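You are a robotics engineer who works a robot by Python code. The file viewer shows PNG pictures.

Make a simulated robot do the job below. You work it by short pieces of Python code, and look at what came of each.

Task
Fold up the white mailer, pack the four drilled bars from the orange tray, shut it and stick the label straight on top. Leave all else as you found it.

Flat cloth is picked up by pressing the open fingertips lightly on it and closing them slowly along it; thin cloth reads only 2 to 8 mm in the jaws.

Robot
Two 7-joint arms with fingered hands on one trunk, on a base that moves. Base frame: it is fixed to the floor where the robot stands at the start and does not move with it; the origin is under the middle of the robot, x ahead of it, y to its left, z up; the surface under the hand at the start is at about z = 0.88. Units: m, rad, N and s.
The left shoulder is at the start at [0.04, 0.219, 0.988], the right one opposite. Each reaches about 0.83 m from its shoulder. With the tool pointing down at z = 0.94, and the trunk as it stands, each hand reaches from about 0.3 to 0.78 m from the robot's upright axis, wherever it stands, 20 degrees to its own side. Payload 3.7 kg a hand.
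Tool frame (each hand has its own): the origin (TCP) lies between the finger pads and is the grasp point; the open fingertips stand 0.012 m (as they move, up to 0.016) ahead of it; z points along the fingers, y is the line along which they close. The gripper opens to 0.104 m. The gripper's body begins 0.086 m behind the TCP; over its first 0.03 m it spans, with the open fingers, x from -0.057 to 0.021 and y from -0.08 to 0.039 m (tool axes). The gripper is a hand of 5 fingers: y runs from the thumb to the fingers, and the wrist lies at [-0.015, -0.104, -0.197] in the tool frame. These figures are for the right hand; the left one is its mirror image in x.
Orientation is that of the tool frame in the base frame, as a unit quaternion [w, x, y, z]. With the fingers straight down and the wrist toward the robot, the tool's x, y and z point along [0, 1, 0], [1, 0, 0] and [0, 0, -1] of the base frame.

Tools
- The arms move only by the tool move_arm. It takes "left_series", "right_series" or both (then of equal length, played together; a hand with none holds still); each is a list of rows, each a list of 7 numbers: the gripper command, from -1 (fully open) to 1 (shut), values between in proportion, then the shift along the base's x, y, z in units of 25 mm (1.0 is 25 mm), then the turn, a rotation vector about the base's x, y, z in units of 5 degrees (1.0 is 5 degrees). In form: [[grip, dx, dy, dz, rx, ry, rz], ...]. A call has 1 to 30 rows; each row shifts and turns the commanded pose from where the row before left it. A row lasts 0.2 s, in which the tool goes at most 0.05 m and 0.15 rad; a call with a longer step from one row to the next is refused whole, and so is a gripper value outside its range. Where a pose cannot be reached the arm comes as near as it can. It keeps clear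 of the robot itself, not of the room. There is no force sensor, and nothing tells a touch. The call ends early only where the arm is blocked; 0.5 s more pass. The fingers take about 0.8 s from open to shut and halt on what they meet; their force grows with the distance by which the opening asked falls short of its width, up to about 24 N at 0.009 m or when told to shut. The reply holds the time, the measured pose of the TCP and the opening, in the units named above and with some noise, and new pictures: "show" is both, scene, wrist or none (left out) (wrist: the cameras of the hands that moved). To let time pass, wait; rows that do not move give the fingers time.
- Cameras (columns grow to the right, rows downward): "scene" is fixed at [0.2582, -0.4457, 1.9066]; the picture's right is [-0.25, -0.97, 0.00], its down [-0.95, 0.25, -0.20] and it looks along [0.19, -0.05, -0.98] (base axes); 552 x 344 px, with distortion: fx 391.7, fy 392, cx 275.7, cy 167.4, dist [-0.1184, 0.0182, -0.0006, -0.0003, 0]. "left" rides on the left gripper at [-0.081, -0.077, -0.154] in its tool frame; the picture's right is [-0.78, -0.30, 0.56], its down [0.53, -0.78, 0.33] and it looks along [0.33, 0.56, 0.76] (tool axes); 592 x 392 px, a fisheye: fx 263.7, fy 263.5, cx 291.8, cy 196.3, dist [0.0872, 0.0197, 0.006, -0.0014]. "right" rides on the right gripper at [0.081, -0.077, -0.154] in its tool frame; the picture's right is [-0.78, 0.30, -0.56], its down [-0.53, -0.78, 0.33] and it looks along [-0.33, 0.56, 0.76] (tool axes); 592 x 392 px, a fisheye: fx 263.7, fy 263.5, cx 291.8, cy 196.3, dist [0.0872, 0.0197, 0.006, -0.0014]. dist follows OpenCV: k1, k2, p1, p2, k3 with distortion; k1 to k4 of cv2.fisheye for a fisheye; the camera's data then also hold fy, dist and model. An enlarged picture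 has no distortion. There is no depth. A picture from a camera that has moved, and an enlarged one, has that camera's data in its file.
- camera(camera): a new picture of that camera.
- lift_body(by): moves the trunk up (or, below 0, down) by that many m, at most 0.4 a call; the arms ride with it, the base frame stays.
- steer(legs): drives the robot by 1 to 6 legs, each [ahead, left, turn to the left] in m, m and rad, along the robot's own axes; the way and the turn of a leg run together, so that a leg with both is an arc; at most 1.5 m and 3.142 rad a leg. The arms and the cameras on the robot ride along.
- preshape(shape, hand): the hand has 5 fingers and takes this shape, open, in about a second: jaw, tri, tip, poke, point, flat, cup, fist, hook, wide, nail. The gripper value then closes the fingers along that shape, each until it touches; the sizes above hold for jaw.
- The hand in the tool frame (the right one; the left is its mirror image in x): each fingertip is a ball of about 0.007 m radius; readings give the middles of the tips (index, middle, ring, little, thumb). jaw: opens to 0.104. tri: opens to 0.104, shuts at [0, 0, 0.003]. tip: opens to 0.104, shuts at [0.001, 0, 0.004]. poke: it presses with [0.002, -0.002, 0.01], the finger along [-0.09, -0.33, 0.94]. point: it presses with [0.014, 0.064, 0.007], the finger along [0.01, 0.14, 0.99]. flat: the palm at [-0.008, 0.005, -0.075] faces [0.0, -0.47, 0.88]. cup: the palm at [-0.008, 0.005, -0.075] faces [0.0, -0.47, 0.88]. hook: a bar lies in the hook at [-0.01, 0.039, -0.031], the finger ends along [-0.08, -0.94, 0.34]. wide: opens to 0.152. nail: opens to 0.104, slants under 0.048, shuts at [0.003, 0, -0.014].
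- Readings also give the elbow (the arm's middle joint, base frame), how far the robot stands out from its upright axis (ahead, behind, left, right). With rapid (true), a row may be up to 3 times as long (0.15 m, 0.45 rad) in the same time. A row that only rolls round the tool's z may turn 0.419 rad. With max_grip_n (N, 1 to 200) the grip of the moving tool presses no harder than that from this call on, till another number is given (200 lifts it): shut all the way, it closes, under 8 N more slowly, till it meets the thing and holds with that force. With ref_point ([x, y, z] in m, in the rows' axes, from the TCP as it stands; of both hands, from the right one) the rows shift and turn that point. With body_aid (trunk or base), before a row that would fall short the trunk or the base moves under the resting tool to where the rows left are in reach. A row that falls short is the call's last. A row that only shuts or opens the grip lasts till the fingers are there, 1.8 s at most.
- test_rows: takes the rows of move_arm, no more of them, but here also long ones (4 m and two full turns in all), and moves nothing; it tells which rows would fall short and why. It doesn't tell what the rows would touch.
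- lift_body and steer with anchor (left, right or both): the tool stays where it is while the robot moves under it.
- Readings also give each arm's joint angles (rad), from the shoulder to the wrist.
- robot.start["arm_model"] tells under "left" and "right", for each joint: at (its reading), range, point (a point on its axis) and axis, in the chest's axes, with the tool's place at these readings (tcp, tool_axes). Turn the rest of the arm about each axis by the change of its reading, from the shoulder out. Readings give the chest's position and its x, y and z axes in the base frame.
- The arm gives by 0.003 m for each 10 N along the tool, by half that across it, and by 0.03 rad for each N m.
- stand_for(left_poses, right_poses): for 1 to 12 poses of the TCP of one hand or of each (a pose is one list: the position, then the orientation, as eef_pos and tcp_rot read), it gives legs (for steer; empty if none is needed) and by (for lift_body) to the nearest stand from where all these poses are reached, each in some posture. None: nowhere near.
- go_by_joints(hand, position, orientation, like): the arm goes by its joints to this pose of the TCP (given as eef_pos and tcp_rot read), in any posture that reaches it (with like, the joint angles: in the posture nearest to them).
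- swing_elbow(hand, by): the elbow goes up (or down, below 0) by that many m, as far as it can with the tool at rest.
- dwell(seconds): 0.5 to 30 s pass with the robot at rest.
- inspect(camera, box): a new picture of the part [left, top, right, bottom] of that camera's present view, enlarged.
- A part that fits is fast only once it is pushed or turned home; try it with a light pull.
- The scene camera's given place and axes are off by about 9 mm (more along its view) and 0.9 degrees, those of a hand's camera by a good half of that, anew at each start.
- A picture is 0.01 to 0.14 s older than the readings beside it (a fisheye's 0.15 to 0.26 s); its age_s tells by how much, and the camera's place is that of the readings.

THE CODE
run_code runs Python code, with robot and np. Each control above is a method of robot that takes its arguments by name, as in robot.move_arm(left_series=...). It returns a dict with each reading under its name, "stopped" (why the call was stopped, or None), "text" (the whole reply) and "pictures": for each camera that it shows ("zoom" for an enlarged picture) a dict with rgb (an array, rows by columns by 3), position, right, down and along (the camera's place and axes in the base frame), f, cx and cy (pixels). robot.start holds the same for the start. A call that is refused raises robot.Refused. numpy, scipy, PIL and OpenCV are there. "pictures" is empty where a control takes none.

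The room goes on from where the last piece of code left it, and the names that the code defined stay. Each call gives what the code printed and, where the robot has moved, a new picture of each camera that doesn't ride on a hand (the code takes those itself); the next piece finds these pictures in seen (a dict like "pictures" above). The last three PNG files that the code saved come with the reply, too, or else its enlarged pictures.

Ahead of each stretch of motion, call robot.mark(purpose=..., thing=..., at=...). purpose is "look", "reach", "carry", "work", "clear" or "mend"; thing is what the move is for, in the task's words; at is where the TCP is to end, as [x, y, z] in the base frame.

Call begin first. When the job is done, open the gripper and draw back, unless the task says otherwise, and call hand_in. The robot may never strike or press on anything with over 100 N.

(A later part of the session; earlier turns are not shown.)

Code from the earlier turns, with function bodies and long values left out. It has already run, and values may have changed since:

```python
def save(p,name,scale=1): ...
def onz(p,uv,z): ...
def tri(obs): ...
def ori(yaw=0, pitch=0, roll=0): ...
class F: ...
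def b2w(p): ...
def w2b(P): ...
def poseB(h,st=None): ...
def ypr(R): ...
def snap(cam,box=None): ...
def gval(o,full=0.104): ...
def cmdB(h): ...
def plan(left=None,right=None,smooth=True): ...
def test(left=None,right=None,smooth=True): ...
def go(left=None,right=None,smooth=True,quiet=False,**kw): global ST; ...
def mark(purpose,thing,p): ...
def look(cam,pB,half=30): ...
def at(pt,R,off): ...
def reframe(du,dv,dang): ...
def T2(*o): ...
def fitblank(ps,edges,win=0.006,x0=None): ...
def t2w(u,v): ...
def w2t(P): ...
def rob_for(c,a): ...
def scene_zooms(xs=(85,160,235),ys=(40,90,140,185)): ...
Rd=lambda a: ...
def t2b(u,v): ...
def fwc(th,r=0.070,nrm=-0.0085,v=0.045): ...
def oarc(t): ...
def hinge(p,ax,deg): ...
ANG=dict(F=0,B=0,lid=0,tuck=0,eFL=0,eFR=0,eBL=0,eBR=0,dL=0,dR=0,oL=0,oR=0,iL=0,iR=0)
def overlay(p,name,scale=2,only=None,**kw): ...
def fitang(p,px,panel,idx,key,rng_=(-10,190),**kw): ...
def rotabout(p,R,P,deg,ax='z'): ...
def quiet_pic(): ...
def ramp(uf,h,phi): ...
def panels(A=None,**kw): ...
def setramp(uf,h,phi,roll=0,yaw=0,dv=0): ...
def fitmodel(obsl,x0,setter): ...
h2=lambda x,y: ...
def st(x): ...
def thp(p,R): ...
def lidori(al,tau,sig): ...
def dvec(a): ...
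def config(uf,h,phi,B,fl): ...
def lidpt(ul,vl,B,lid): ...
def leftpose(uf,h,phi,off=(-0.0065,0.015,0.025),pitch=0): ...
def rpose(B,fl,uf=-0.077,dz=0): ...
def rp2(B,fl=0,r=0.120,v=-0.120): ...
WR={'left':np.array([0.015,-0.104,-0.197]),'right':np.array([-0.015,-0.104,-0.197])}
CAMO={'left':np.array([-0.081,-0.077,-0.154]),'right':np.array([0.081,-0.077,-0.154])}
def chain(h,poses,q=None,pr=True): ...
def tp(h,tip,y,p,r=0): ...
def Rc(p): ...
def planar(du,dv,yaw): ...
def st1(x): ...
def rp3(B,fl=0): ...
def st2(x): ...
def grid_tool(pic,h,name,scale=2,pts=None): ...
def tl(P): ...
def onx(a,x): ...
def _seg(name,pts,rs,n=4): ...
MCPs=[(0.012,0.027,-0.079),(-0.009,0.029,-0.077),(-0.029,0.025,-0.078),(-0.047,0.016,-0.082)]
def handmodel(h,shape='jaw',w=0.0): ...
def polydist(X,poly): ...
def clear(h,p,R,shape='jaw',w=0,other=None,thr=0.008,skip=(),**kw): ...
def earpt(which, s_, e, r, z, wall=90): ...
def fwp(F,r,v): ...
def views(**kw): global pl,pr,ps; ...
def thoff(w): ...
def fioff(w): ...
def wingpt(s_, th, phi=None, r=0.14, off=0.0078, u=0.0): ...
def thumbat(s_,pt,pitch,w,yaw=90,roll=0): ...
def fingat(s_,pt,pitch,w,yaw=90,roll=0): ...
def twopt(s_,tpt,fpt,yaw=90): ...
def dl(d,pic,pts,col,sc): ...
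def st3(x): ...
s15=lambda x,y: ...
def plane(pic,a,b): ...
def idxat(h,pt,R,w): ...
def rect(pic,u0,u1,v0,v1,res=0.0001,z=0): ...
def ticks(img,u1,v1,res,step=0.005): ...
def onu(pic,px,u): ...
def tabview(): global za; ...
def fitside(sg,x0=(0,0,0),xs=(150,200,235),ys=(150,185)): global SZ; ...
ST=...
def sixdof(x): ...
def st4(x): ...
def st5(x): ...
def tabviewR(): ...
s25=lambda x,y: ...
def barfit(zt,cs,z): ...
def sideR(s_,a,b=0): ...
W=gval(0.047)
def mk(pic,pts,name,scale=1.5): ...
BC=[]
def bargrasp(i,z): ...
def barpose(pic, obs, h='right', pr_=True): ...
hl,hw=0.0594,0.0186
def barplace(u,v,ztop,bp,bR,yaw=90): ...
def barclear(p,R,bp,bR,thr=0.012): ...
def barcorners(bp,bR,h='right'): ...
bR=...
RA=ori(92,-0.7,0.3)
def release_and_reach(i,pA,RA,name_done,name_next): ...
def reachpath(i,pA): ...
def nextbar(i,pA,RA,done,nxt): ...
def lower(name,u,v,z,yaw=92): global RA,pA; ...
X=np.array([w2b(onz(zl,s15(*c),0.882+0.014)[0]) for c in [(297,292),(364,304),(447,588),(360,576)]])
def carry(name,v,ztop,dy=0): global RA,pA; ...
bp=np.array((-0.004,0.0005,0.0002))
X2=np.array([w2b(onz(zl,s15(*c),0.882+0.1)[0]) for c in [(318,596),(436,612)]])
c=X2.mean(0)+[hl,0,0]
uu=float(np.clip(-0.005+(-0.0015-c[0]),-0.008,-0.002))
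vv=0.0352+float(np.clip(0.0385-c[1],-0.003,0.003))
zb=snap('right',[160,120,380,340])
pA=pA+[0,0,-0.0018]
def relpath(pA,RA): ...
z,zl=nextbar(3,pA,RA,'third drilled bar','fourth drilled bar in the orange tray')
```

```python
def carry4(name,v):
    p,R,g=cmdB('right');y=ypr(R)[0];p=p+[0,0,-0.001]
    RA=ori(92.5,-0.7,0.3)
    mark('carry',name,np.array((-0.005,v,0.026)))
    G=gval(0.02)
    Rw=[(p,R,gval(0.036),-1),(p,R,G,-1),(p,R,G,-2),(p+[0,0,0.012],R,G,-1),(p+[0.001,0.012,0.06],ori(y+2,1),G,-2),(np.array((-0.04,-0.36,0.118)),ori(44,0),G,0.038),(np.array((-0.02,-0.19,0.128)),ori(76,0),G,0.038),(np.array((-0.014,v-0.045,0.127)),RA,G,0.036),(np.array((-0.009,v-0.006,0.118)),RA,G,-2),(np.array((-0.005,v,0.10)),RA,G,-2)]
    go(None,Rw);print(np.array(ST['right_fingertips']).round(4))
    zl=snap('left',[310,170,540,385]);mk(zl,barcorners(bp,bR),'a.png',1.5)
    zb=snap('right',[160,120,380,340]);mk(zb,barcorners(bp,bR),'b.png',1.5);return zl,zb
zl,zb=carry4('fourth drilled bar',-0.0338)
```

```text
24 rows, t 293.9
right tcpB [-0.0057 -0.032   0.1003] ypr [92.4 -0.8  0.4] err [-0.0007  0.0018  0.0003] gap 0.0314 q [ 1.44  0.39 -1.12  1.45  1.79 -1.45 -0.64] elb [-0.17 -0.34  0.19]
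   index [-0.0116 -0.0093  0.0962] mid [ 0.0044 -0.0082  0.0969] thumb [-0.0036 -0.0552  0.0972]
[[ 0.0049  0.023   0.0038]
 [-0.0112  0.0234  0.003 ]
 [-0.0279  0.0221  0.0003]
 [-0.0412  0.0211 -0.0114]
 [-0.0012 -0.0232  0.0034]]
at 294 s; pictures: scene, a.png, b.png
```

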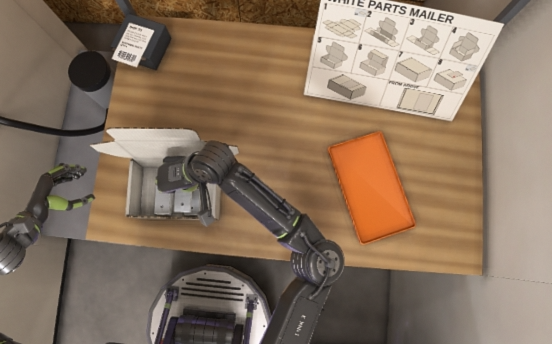

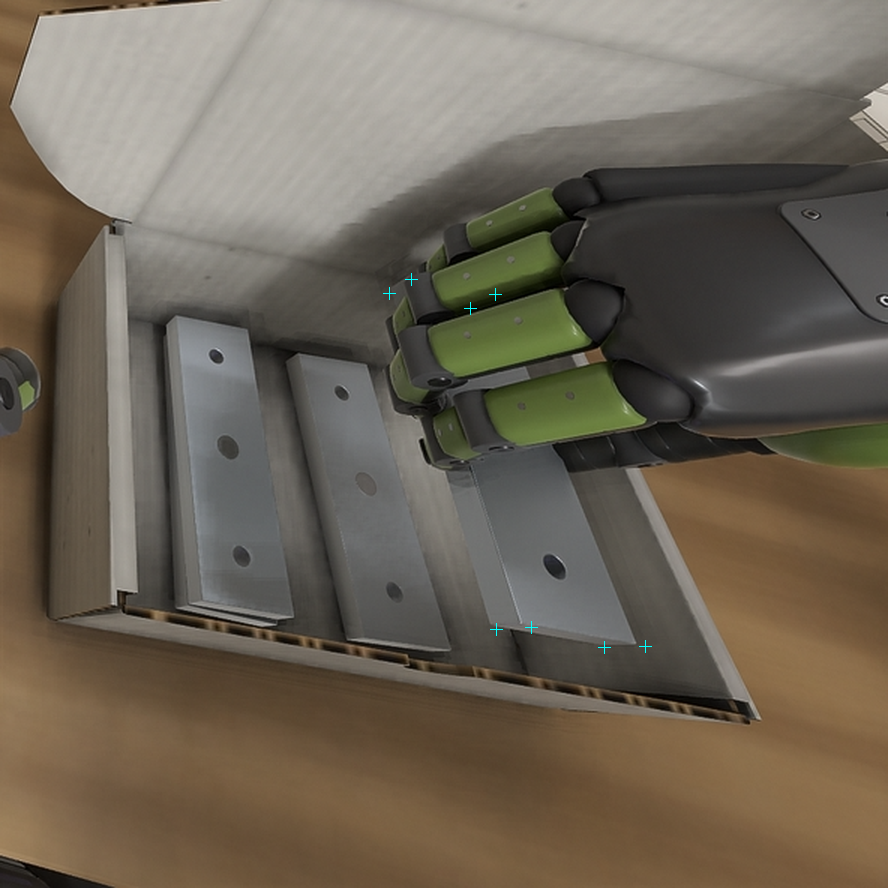

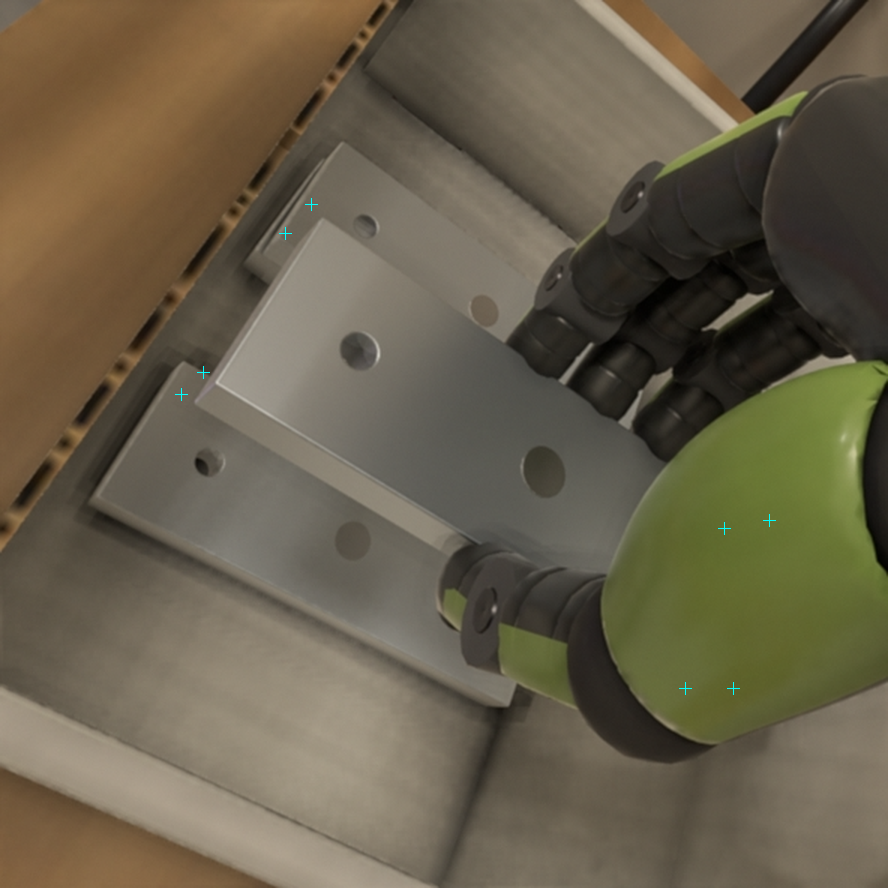

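```python
X2=np.array([w2b(onz(zl,s15(*c),0.882+0.1003)[0]) for c in [(521,624),(636,643)]]);c=X2.mean(0)+[hl,0,0];print(X2,c)
uu=float(np.clip(-0.005+(-0.002-c[0]),-0.008,-0.002));vv=-0.0338+float(np.clip(-0.0322-c[1],-0.003,0.003));print(uu,vv)
lower('fourth drilled bar',uu,vv,0.0258,92.5)
zb=snap('right',[160,120,380,340]);save(zb,'a.png',1.2)
ZL1=snap('left',[292,68,378,148]);save(ZL1,'b.png',2)
ZS1=snap('scene',[95,5,180,80]);save(ZS1,'c.png',2.5)
```

```text
[[-0.0611 -0.0096  0.1003]
 [-0.0606 -0.0474  0.1003]] [-0.0015 -0.0285  0.1003]
-0.005547095668142974 -0.0368
6 rows, t 295.4
right tcpB [-0.0063 -0.0359  0.0257] ypr [92.4 -0.7  0.4] err [-0.0007  0.0009 -0.0001] gap 0.0314 q [ 1.31  0.43 -1.18  1.49  1.72 -1.34 -0.7 ] elb [-0.18 -0.35  0.16]
   index [-0.0127 -0.0133  0.0215] mid [ 0.0039 -0.0121  0.0223] thumb [-0.0041 -0.0591  0.0226]
at 295 s; pictures: scene, a.png, b.png, c.png
```

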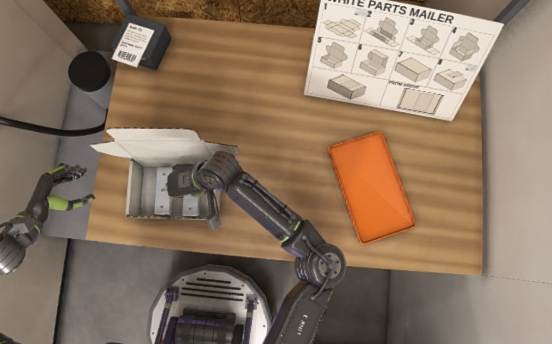

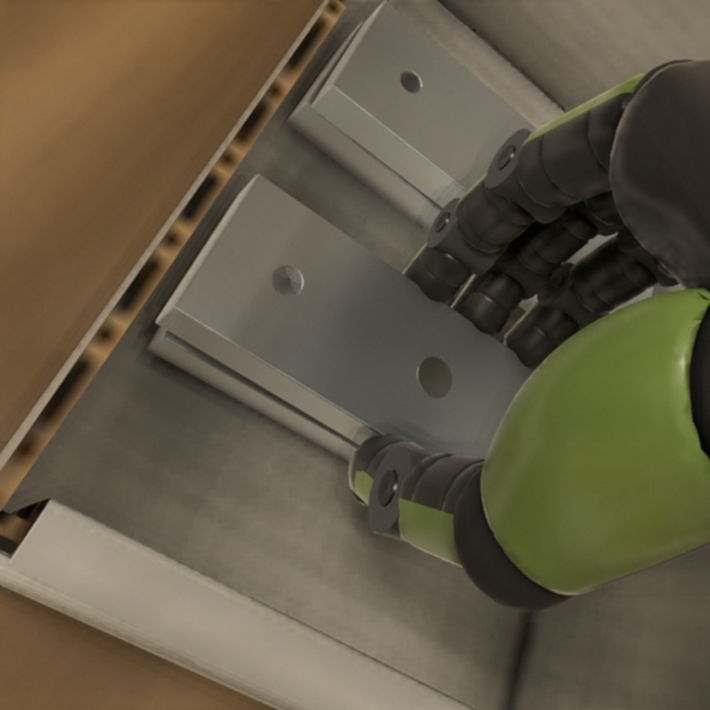

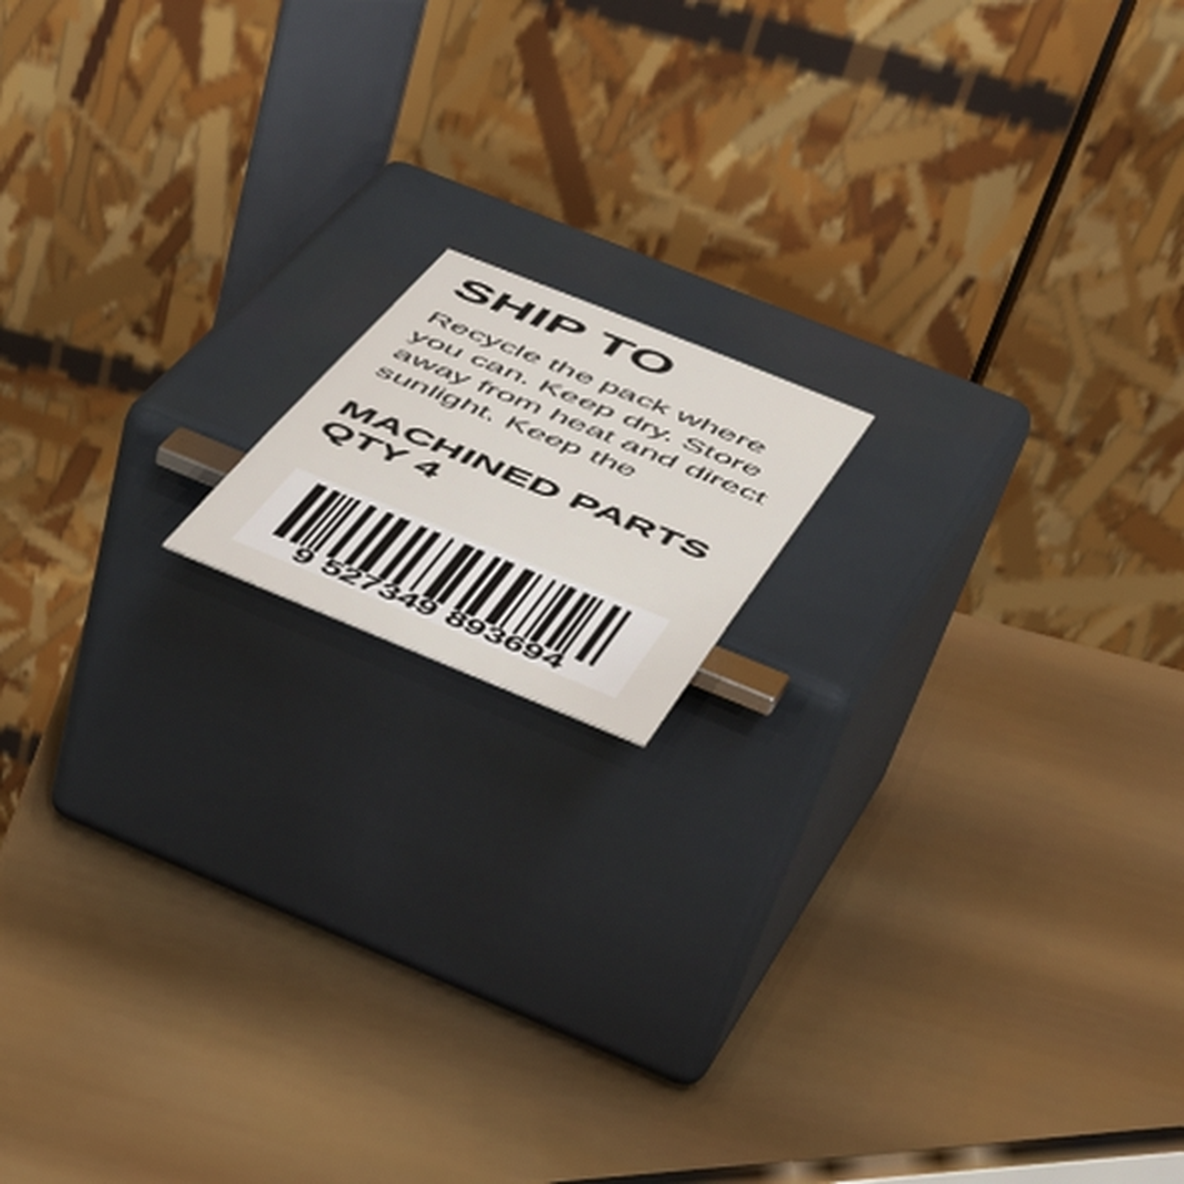

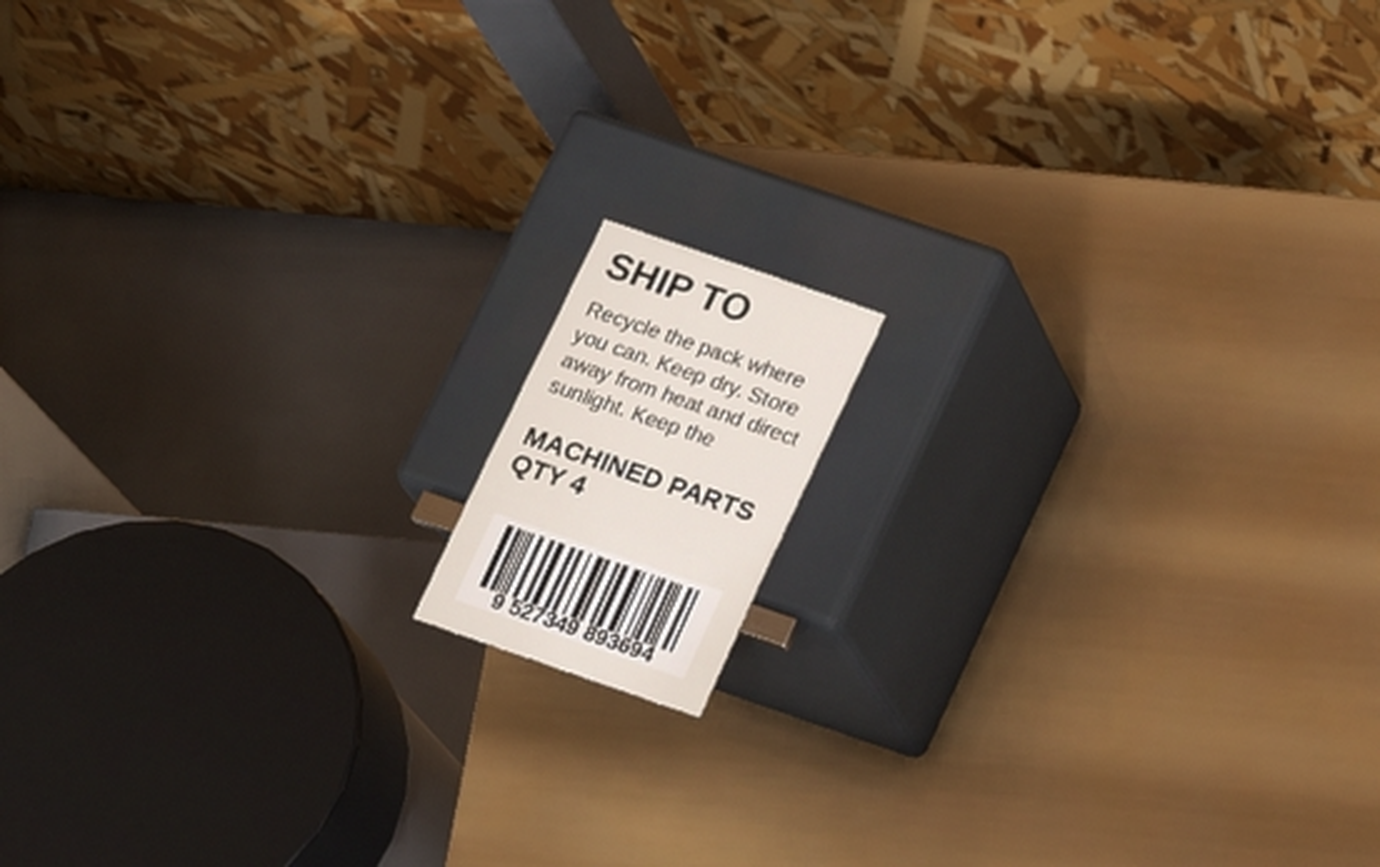

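```python
pa=[(447,249),(875,415),(645,746),(162,545),(773,700),(157,450),(700,1084)]
pb=[(604,219),(886,315),(702,717),(414,617),(787,643),(412,515),(922,757)]
LAB=[]
for a,b in zip(pa,pb):
    X,e=tri([(ZL1,h2(*a)),(ZS1,s25(*b))]);LAB.append(w2b(X));print(w2b(X),np.round(e,4))
LAB=np.array(LAB)
d=LAB[0]-LAB[3];e=LAB[3]-LAB[2];print(np.linalg.norm(d),np.linalg.norm(LAB[1]-LAB[2]),np.linalg.norm(e),np.linalg.norm(LAB[0]-LAB[1]),np.degrees(np.arctan2(d[1],d[0])))
print('overhang',(LAB[4]-LAB[2])@d/np.linalg.norm(d))
print(MCPs,WR,CAMO)
```

```text
[0.4546 0.1551 0.0709] [0.0014 0.0014]
[0.4294 0.0829 0.071 ] [0.0014 0.0014]
[0.3219 0.1202 0.0698] [0.0014 0.0014]
[0.3469 0.1925 0.0701] [0.0013 0.0013]
[0.3418 0.1011 0.0693] [0.0013 0.0013]
[0.3744 0.1959 0.0693] [0.0013 0.0013]
[ 0.3458  0.0892 -0.002 ] [0.001 0.001]
0.1140345138053491 0.11382043719848293 0.07650805883129107 0.07644799713796484 -19.190712884004597
overhang 0.02511027725078293
[(0.012, 0.027, -0.079), (-0.009, 0.029, -0.077), (-0.029, 0.025, -0.078), (-0.047, 0.016, -0.082)] {'left': array([ 0.015, -0.104, -0.197]), 'right': array([-0.015, -0.104, -0.197])} {'left': array([-0.081, -0.077, -0.154]), 'right': array([ 0.081, -0.077, -0.154])}
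at 295 s; pictures: none, as the robot has not moved
```

```python
za=snap('left',[300,50,500,250]);overlay(za,'a.png',2)
zs=look('scene',(0.07,0.0,0.16),62);overlay(zs,'b.png',2.5)
zc=snap('right',[380,60,590,280]);overlay(zc,'c.png',1.5)
```

```text
at 295 s; pictures: a.png, b.png, c.png
```

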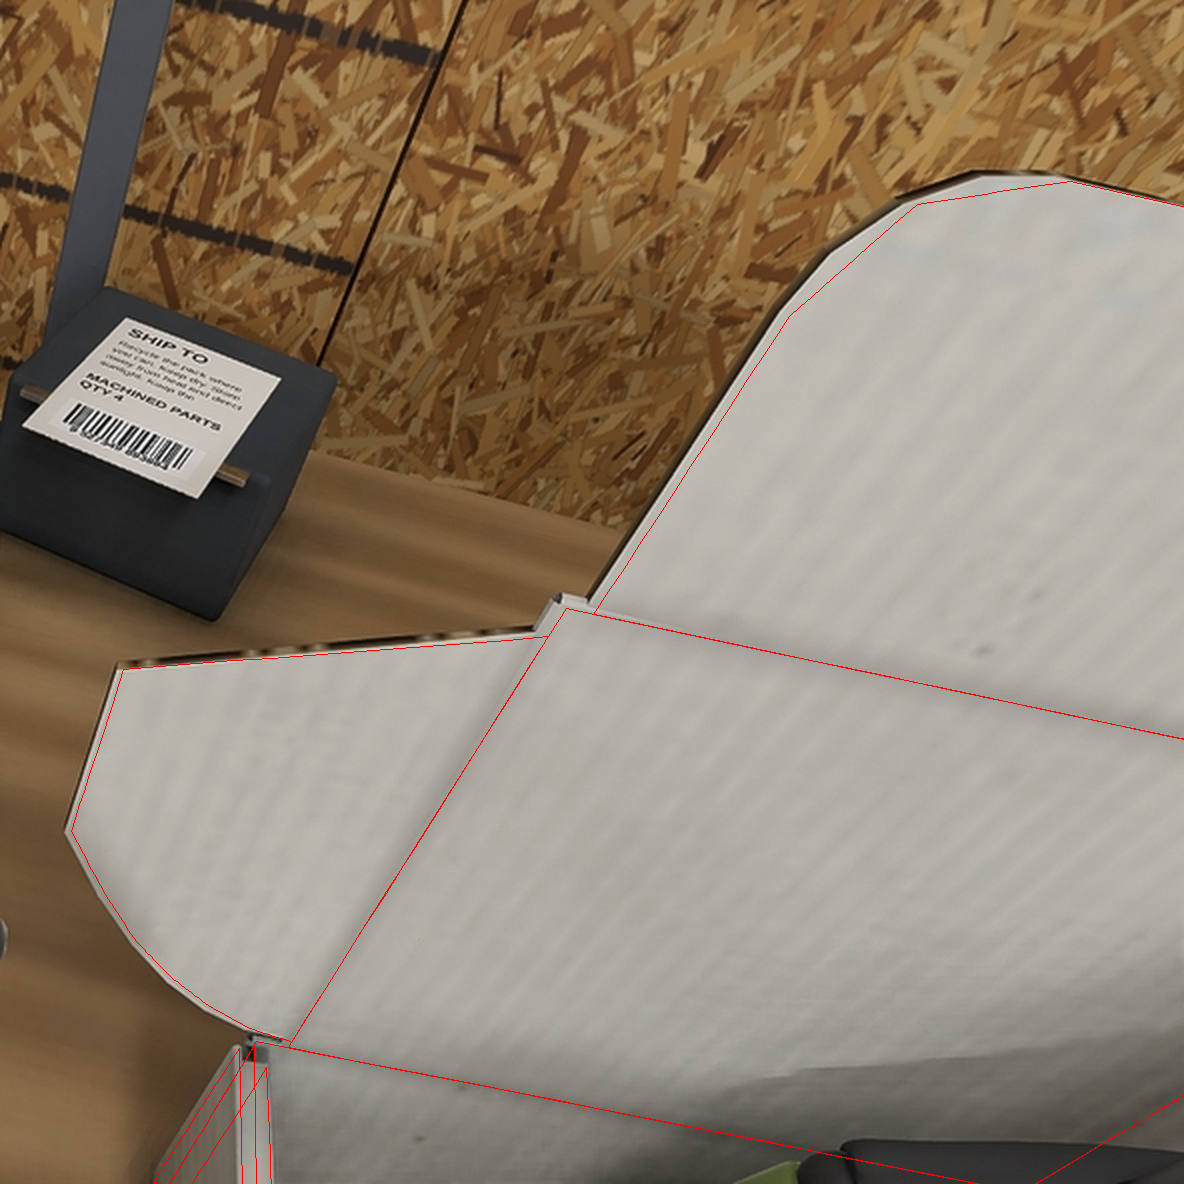

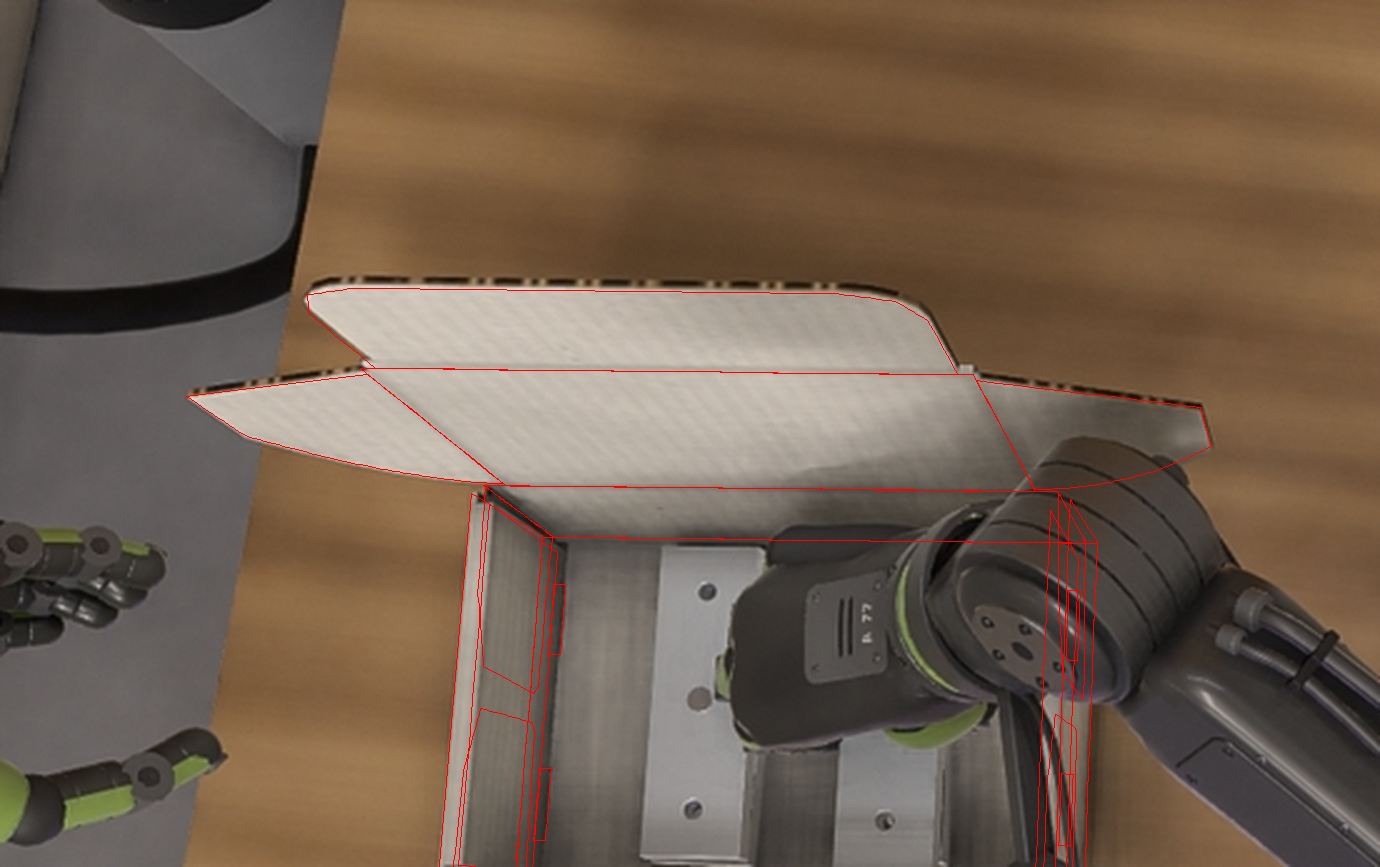

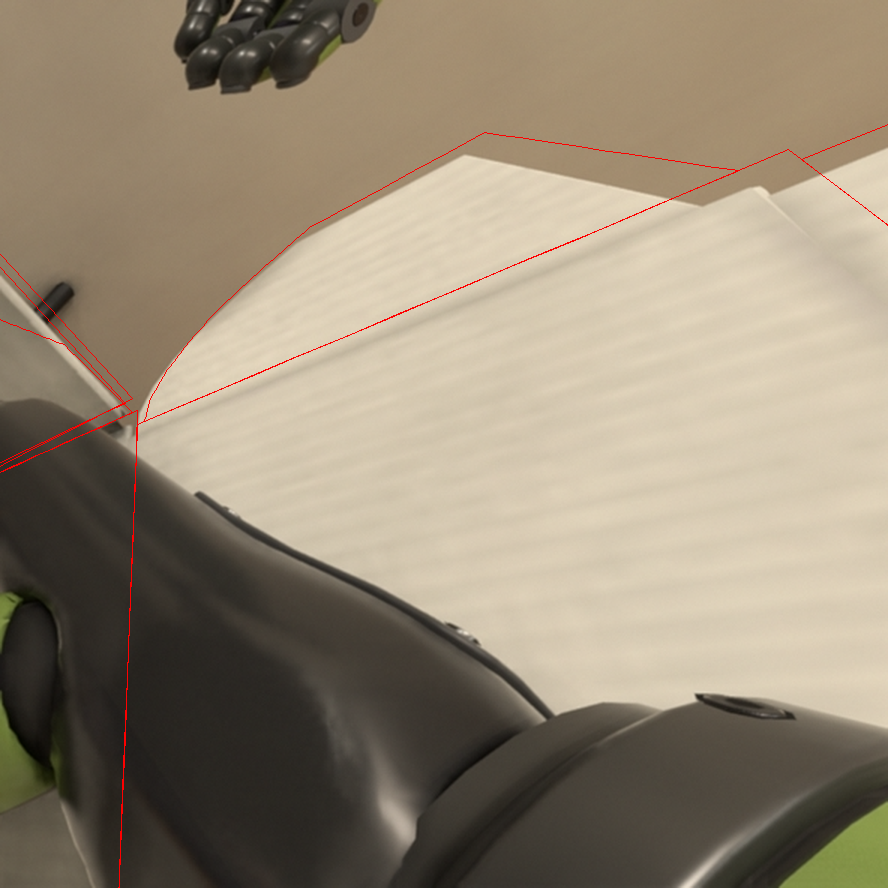

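```python
LABW=np.array([b2w(x) for x in LAB])
reframe(-0.0015,0.0015,0);planar(0,0,0);ANG['lid']=-1.5
def lidfr(**kw):
    P=panels(**kw)['lid'];H=(P[0]+P[1])/2;E=(P[2]+P[3])/2;s=(E-H)/np.linalg.norm(E-H);n=np.cross([0,-1,0],s);return H,E,s,n
H,E,sv,nv=lidfr();print(H,E,sv,nv)
def tuckpt(phi,d,off,v,**kw):
    H,E,s,n=lidfr(**kw);f=np.radians(phi);t=s*np.cos(f)+n*np.sin(f);m=n*np.cos(f)-s*np.sin(f);return E+d*t+off*m+[0,v,0]
def thumbpose(pt,R,w): return at(pt,R,np.array((0,-0.0075-w/2,0.003))),R,gval(w)
def phimin(h,p,R,w,panel,key,rng=range(-5,130),**kw):
    N,C,r=handmodel(h,'jaw',w);X=p+C@R.T;fi=np.array([n not in('thumb',) for n in N]);ok=[];okt=[]
    for f in rng:
        d=polydist(X,panels(**{key:f},**kw)[panel])-r-0.00075
        if d[fi].min()>-0.0005: ok.append(f)
        if d[~fi].min()>-0.0015: okt.append(f)
    both=[f for f in ok if f in okt]
    return (min(both),max(both)) if both else None
VT=-0.005
for phi,pt,w in [(0,28,0.04),(0,22,0.02),(0,15,0.003),(0,20,0.003),(0,25,0.003),(10,35,0.003),(20,45,0.003),(40,62,0.003),(60,72,0.003),(80,76,0.003),(95,78,0.003)]:
    p,R,g=thumbpose(tuckpt(phi,0.024,0.00775,VT),ori(0,pt),w)
    print(phi,pt,w,p,clear('right',p,R,'jaw',w,tuck=phi,thr=0.006))
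q=chain('right',[(np.array((-0.012,-0.04,0.12)),ori(88,0)),(np.array((-0.005,-0.035,0.2)),ori(55,10)),(np.array((0.02,-0.02,0.28)),ori(20,25)),(np.array((0.075,VT,0.30)),ori(0,32))]+[thumbpose(tuckpt(phi,0.024,0.00775,VT),ori(0,pt),w)[:2] for phi,pt,w in [(0,28,0.04),(0,22,0.003),(40,62,0.003),(95,78,0.003)]])
```

```text
[0.0729 0.     0.0784] [0.0823 0.     0.2121] [0.0698 0.     0.9976] [-0.9976  0.      0.0698]
0 28 0.04 [ 0.0991 -0.005   0.2521] thumb/tuck:0(z236)
0 22 0.02 [ 0.0913 -0.005   0.2459] little/tuck:5(z291) thumb/tuck:0(z236)
0 15 0.003 [ 0.0841 -0.005   0.2418] index/tuck:1(z240) middle/tuck:1(z240) ring/tuck:1(z244) little/tuck:-3(z284) thumb/tuck:0(z236)
0 20 0.003 [ 0.0836 -0.005   0.2425] index/tuck:-1(z287) middle/tuck:0(z286) ring/tuck:-2(z288) little/tuck:-7(z286) thumb/tuck:0(z236)
0 25 0.003 [ 0.0831 -0.005   0.2431] index/tuck:-4(z282) middle/tuck:-4(z288) ring/tuck:-6(z284) little/tuck:-8(z282) thumb/tuck:0(z236)
10 35 0.003 [ 0.0777 -0.005   0.2428] index/tuck:-4(z283) middle/tuck:-4(z289) ring/tuck:-6(z284) little/tuck:-8(z282) thumb/tuck:0(z235)
20 45 0.003 [ 0.0724 -0.005   0.2415] index/tuck:-4(z282) middle/tuck:-4(z287) ring/tuck:-6(z283) little/tuck:-8(z279) thumb/tuck:0(z233)
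40 62 0.003 [ 0.0635 -0.005   0.2363] index/tuck:-2(z278) middle/tuck:-1(z278) ring/tuck:-3(z274) little/tuck:-8(z272) thumb/tuck:0(z227)
60 72 0.003 [ 0.058  -0.005   0.2286] index/tuck:2(z235) middle/tuck:2(z235) ring/tuck:1(z238) little/tuck:-2(z243) thumb/tuck:0(z219)
80 76 0.003 [ 0.0564 -0.005   0.2198] index/tuck:2(z227) middle/tuck:2(z227) ring/tuck:3(z229) little/tuck:4(z233) thumb/tuck:0(z210)
95 78 0.003 [ 0.0573 -0.005   0.2134] index/tuck:1(z221) middle/tuck:1(z221) ring/tuck:3(z223) thumb/tuck:0(z203)
[-0.012 -0.04   0.12 ] [ 1.46  0.45 -1.1   1.53  1.79 -1.43 -0.53] e 0.0002 m 0.58 wr [-0.   -0.14  0.32] elb [-0.17 -0.35  0.2 ] cam [-0.1  -0.11  0.27]
[-0.005 -0.035  0.2  ] [ 1.59  0.57 -1.09  1.78  1.54 -1.24  0.2 ] e 0.0000 m 0.73 wr [-0.07 -0.16  0.38] elb [-0.19 -0.39  0.24] cam [-0.13 -0.07  0.34]
[ 0.02 -0.02  0.28] [ 1.8   0.48 -1.17  1.92  1.01 -1.4   1.02] e 0.0002 m 0.59 wr [-0.14 -0.09  0.41] elb [-0.18 -0.36  0.3 ] cam [-0.13  0.01  0.39]
[ 0.075 -0.005  0.3  ] [ 1.88  0.26 -1.31  1.72  0.74 -1.58  1.28] e 0.0000 m 0.43 wr [-0.12 -0.02  0.41] elb [-0.17 -0.3   0.33] cam [-0.07  0.08  0.39]
[ 0.099 -0.005  0.252] [ 1.8   0.25 -1.35  1.66  0.72 -1.51  1.27] e 0.0000 m 0.50 wr [-0.09 -0.02  0.38] elb [-0.16 -0.29  0.3 ] cam [-0.04  0.08  0.35]
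[ 0.083 -0.005  0.243] [ 1.81  0.25 -1.32  1.65  0.83 -1.56  1.24] e 0.0000 m 0.45 wr [-0.09 -0.02  0.39] elb [-0.16 -0.29  0.3 ] cam [-0.05  0.08  0.36]
[ 0.063 -0.005  0.236] [ 1.71  0.31 -1.66  2.05 -0.06 -1.67  1.66] e 0.0001 m 0.34 wr [-0.16 -0.02  0.24] elb [-0.16 -0.31  0.27] cam [-0.11  0.08  0.24]
[ 0.057 -0.005  0.213] [ 1.62  0.27 -1.87  2.02 -0.48 -1.77  1.79] e 0.0000 m 0.23 wr [-0.16 -0.02  0.15] elb [-0.15 -0.3   0.24] cam [-0.11  0.08  0.17]
at 295 s; pictures: none, as the robot has not moved
```

```python
pA,RA,_=cmdB('right');pA=pA+[0,0,-0.0005]
W=gval(0.047)
R1=relpath(pA,RA)+[(np.array((-0.012,-0.04,0.125)),ori(86,0),W,-2)]
pp,Rp,gp=thumbpose(tuckpt(0,0.024,0.0105,VT),ori(0,22),0.042)
R2=[(np.array((-0.006,-0.036,0.2)),ori(58,9),W,0.04),(np.array((0.018,-0.022,0.28)),ori(22,22),gval(0.055),0.04),(np.array((0.062,-0.008,0.312)),ori(3,27),gval(0.06),0.03),(np.array((0.088,VT,0.30)),ori(0,25),gval(0.055),-2),(pp+[0,0,0.018],Rp,gval(0.046),-2),(pp,Rp,gp,-2)]
PS,RW=plan(None,R1+R2)
for b in PS['right']: print(b[0],ypr(b[1]).round(0),clear('right',b[0],b[1],'jaw',0.104*(1-b[2])/2,thr=0.012,other=('left',)+poseB('left')+('jaw',0.05)))
r=test(None,R1+R2)
```

```text
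[-0.004  -0.0383  0.0253] [92. -1.  0.]  | other palm-thumb 165
[-0.004  -0.0383  0.0253] [92. -1.  0.] thumb/iR:8(z80) | other palm-thumb 165
[-0.004  -0.0383  0.0253] [92. -1.  0.] thumb/iR:8(z80) | other palm-thumb 165
[-0.004  -0.0383  0.0355] [92. -1.  0.] thumb/iR:10(z82) | other palm-thumb 163
[-0.0045 -0.0383  0.0515] [92. -1.  0.]  | other palm-thumb 159
[-0.0058 -0.0383  0.0711] [92. -1.  0.]  | other index-thumb 157
[-0.0085 -0.0389  0.0943] [90. -0.  0.]  | other index-thumb 152
[-0.0118 -0.0399  0.1195] [87. -0.  0.]  | other index-thumb 151
[-0.0117 -0.0398  0.14  ] [81.  2. -0.]  | other index-thumb 153
[-0.0107 -0.0391  0.1586] [74.  4. -1.]  | other index-thumb 155
[-0.009  -0.038   0.1758] [68.  6. -1.]  | other index-thumb 159
[-0.007  -0.0367  0.1922] [61.  8. -0.]  | other index-thumb 165
[-0.0048 -0.0352  0.2083] [55. 10. -0.]  | other index-thumb 170
[-0.0021 -0.0334  0.2239] [48. 13. -1.]  | other index-thumb 177
[ 0.0015 -0.0311  0.239 ] [42. 15. -1.]  | other index-thumb 185
[ 0.006  -0.0284  0.2535] [35. 17. -1.]  | other cam-cam 176
[ 0.0115 -0.0253  0.2672] [28. 20. -1.]  | other cam-cam 162
[ 0.0181 -0.0219  0.2802] [22. 22. -0.]  | other cam-cam 148
[ 0.0307 -0.0169  0.2947] [15. 24. -0.]  | other cam-cam 130
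[ 0.0487 -0.0111  0.3077] [ 8. 26. -0.]  | other cam-cam 113
[ 0.0646 -0.0076  0.3119] [ 3. 27.  0.]  | other cam-cam 101
[ 0.0788 -0.0057  0.3071] [ 1. 26.  0.]  | other cam-cam 99
[ 0.0889 -0.005   0.2988] [-0. 25.  0.]  | other cam-cam 97
[ 0.0958 -0.005   0.2831] [-0. 23.  0.] thumb/tuck:12(z267) | other cam-cam 94
[ 0.0988 -0.005   0.2675] [-0. 22.  0.] thumb/tuck:6(z253) | other cam-cam 92
[ 0.0988 -0.005   0.2575] [-0. 22.  0.] thumb/tuck:5(z243) | other cam-cam 88
[ 0.0988 -0.005   0.2502] [-0. 22.  0.] thumb/tuck:3(z237) | other cam-cam 86
27 rows: every row is in reach
right fingertips at the last pose, as now bent (base frame): [[0.572, -0.272, 1.138], [0.567, -0.288, 1.139], [0.561, -0.303, 1.141], [0.552, -0.316, 1.152], [0.528, -0.267, 1.121]]
at 295 s; pictures: scene
```

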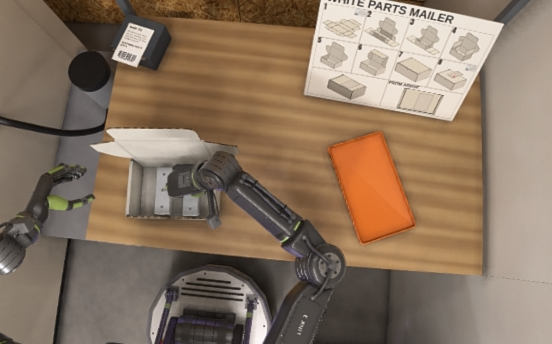

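```python
mark('clear','fourth drilled bar',R1[-1][0]);go(None,R1,quiet=True)
mark('reach','tuck flap of the mailer lid',pp);go(None,R2)
zl=snap('left',[380,20,590,230]);overlay(zl,'a.png',1.5)
zb=snap('right',[200,120,420,340]);overlay(zb,'b.png',1.5)
z2=snap('left',[310,210,540,385]);save(z2,'c.png',1.5)
```

```text
19 rows, t 302.5
right tcpB [ 0.0984 -0.0025  0.2524] ypr [-0.1 22.   0.1] err [-0.0004  0.0025  0.0022] gap 0.0433 q [ 1.83  0.22 -1.33  1.57  0.84 -1.52  1.2 ] elb [-0.16 -0.29  0.31]
   index [0.126  0.0031 0.2592] mid [ 0.1265 -0.0138  0.2587] thumb [ 0.0727 -0.0022  0.2384]
at 302 s; pictures: scene, a.png, b.png, c.png
```

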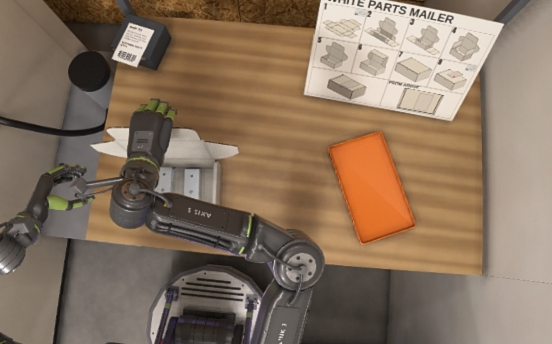

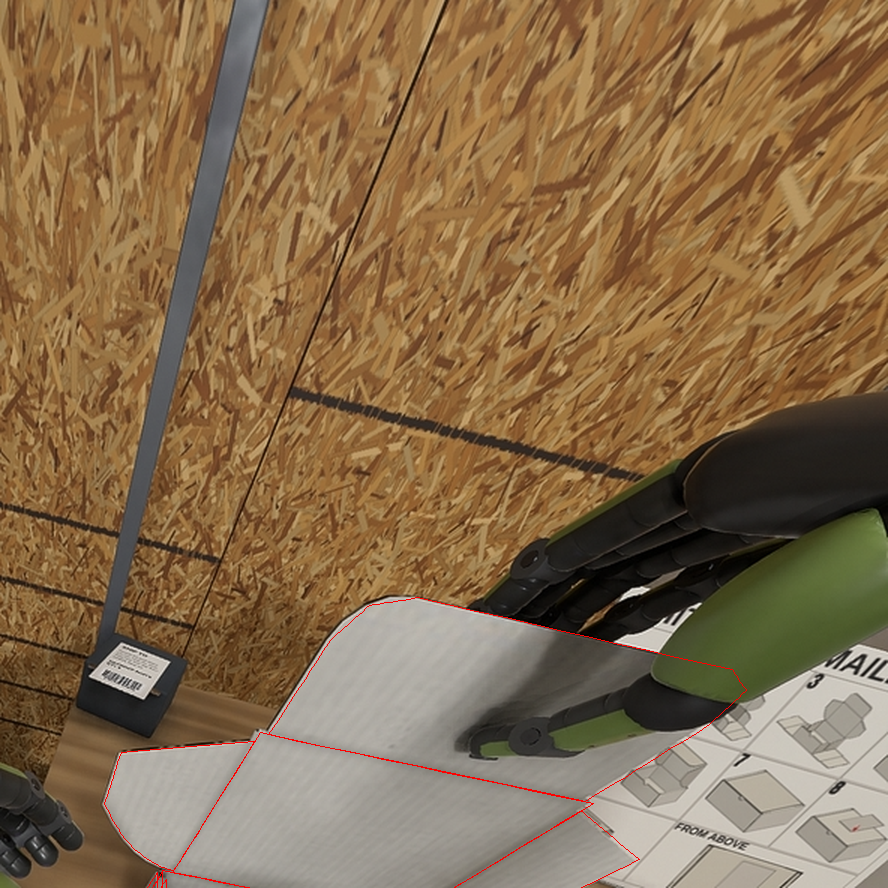

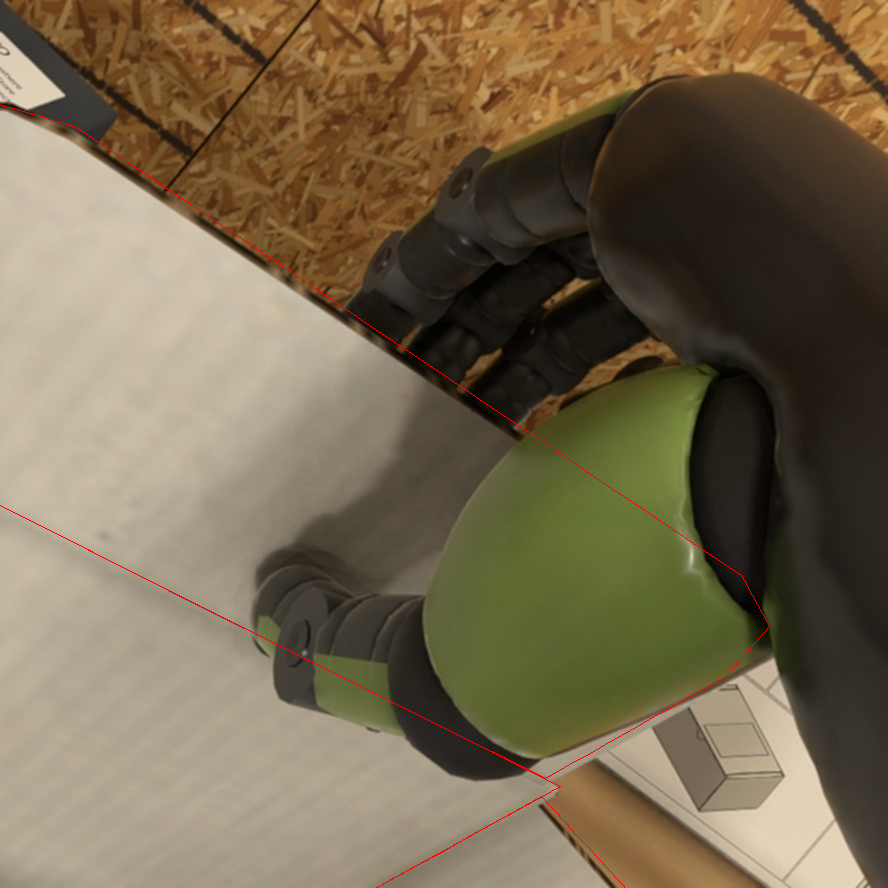

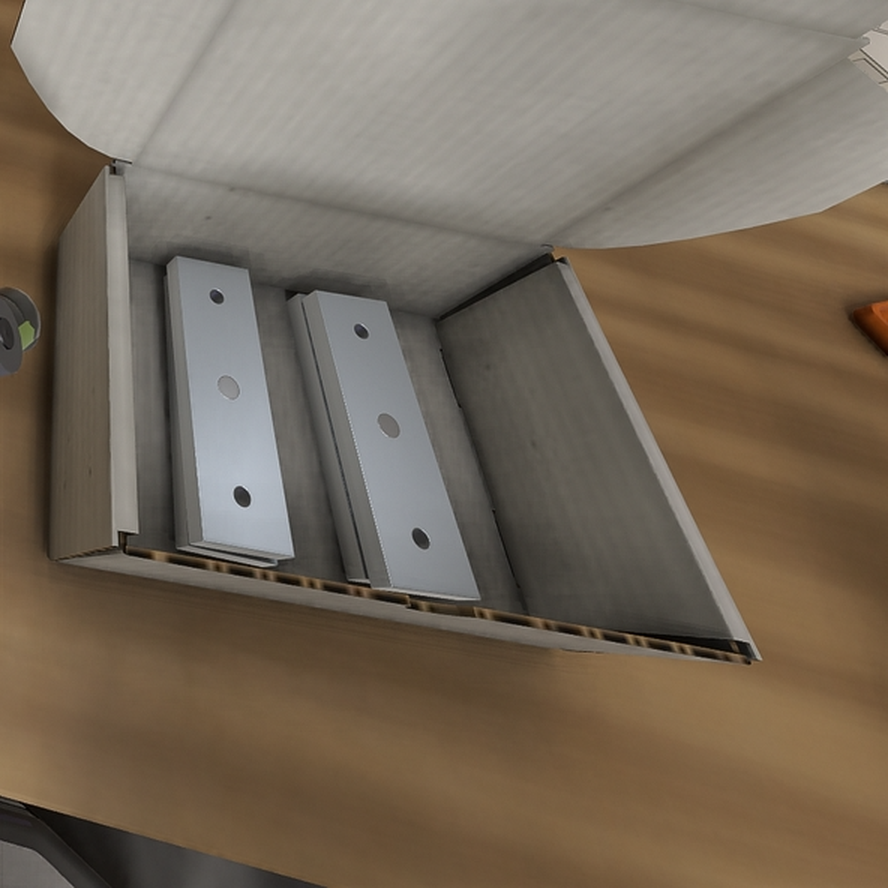

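```python
def tw(phi,pt,w,n,g=None,d=0.024):
    p,R,g_=thumbpose(tuckpt(phi,d,0.00775,VT),ori(0,pt),max(w,0.001));return (p,R,g_ if g is None else g,-n)
Rw=[tw(0,23,0.028,1),tw(2,24,0.014,1),tw(8,25,0.001,1,1),tw(12,26,0.001,1,1),tw(26,38,0.001,2,1),tw(40,51,0.001,2,1)]
mark('work','tuck flap of the mailer lid (pre-fold)',tw(92,76,0,1)[0])
go(None,Rw);print(np.array(ST['right_fingertips']).round(4))
pl=snap('left');overlay(pl,'a.png',2,tuck=40)
zb=snap('right',[200,120,420,340]);overlay(zb,'b.png',1.5,tuck=40)
```

```text
8 rows, t 304.6
right tcpB [ 0.0624 -0.0032  0.2383] ypr [ 0.5 50.7  0.2] err [-0.0022  0.0018  0.0032] gap 0.0023 q [ 1.74  0.31 -1.54  2.02  0.22 -1.62  1.57] elb [-0.16 -0.31  0.28]
   index [0.066  0.0032 0.2394] mid [ 0.067  -0.0133  0.2386] thumb [ 0.0574 -0.0025  0.2285]
[[ 0.0063  0.0031  0.0021]
 [-0.0102  0.0031  0.0032]
 [-0.0281  0.0036  0.0016]
 [-0.0428  0.0112 -0.0121]
 [ 0.0007 -0.0108  0.0023]]
at 305 s; pictures: scene, a.png, b.png
```

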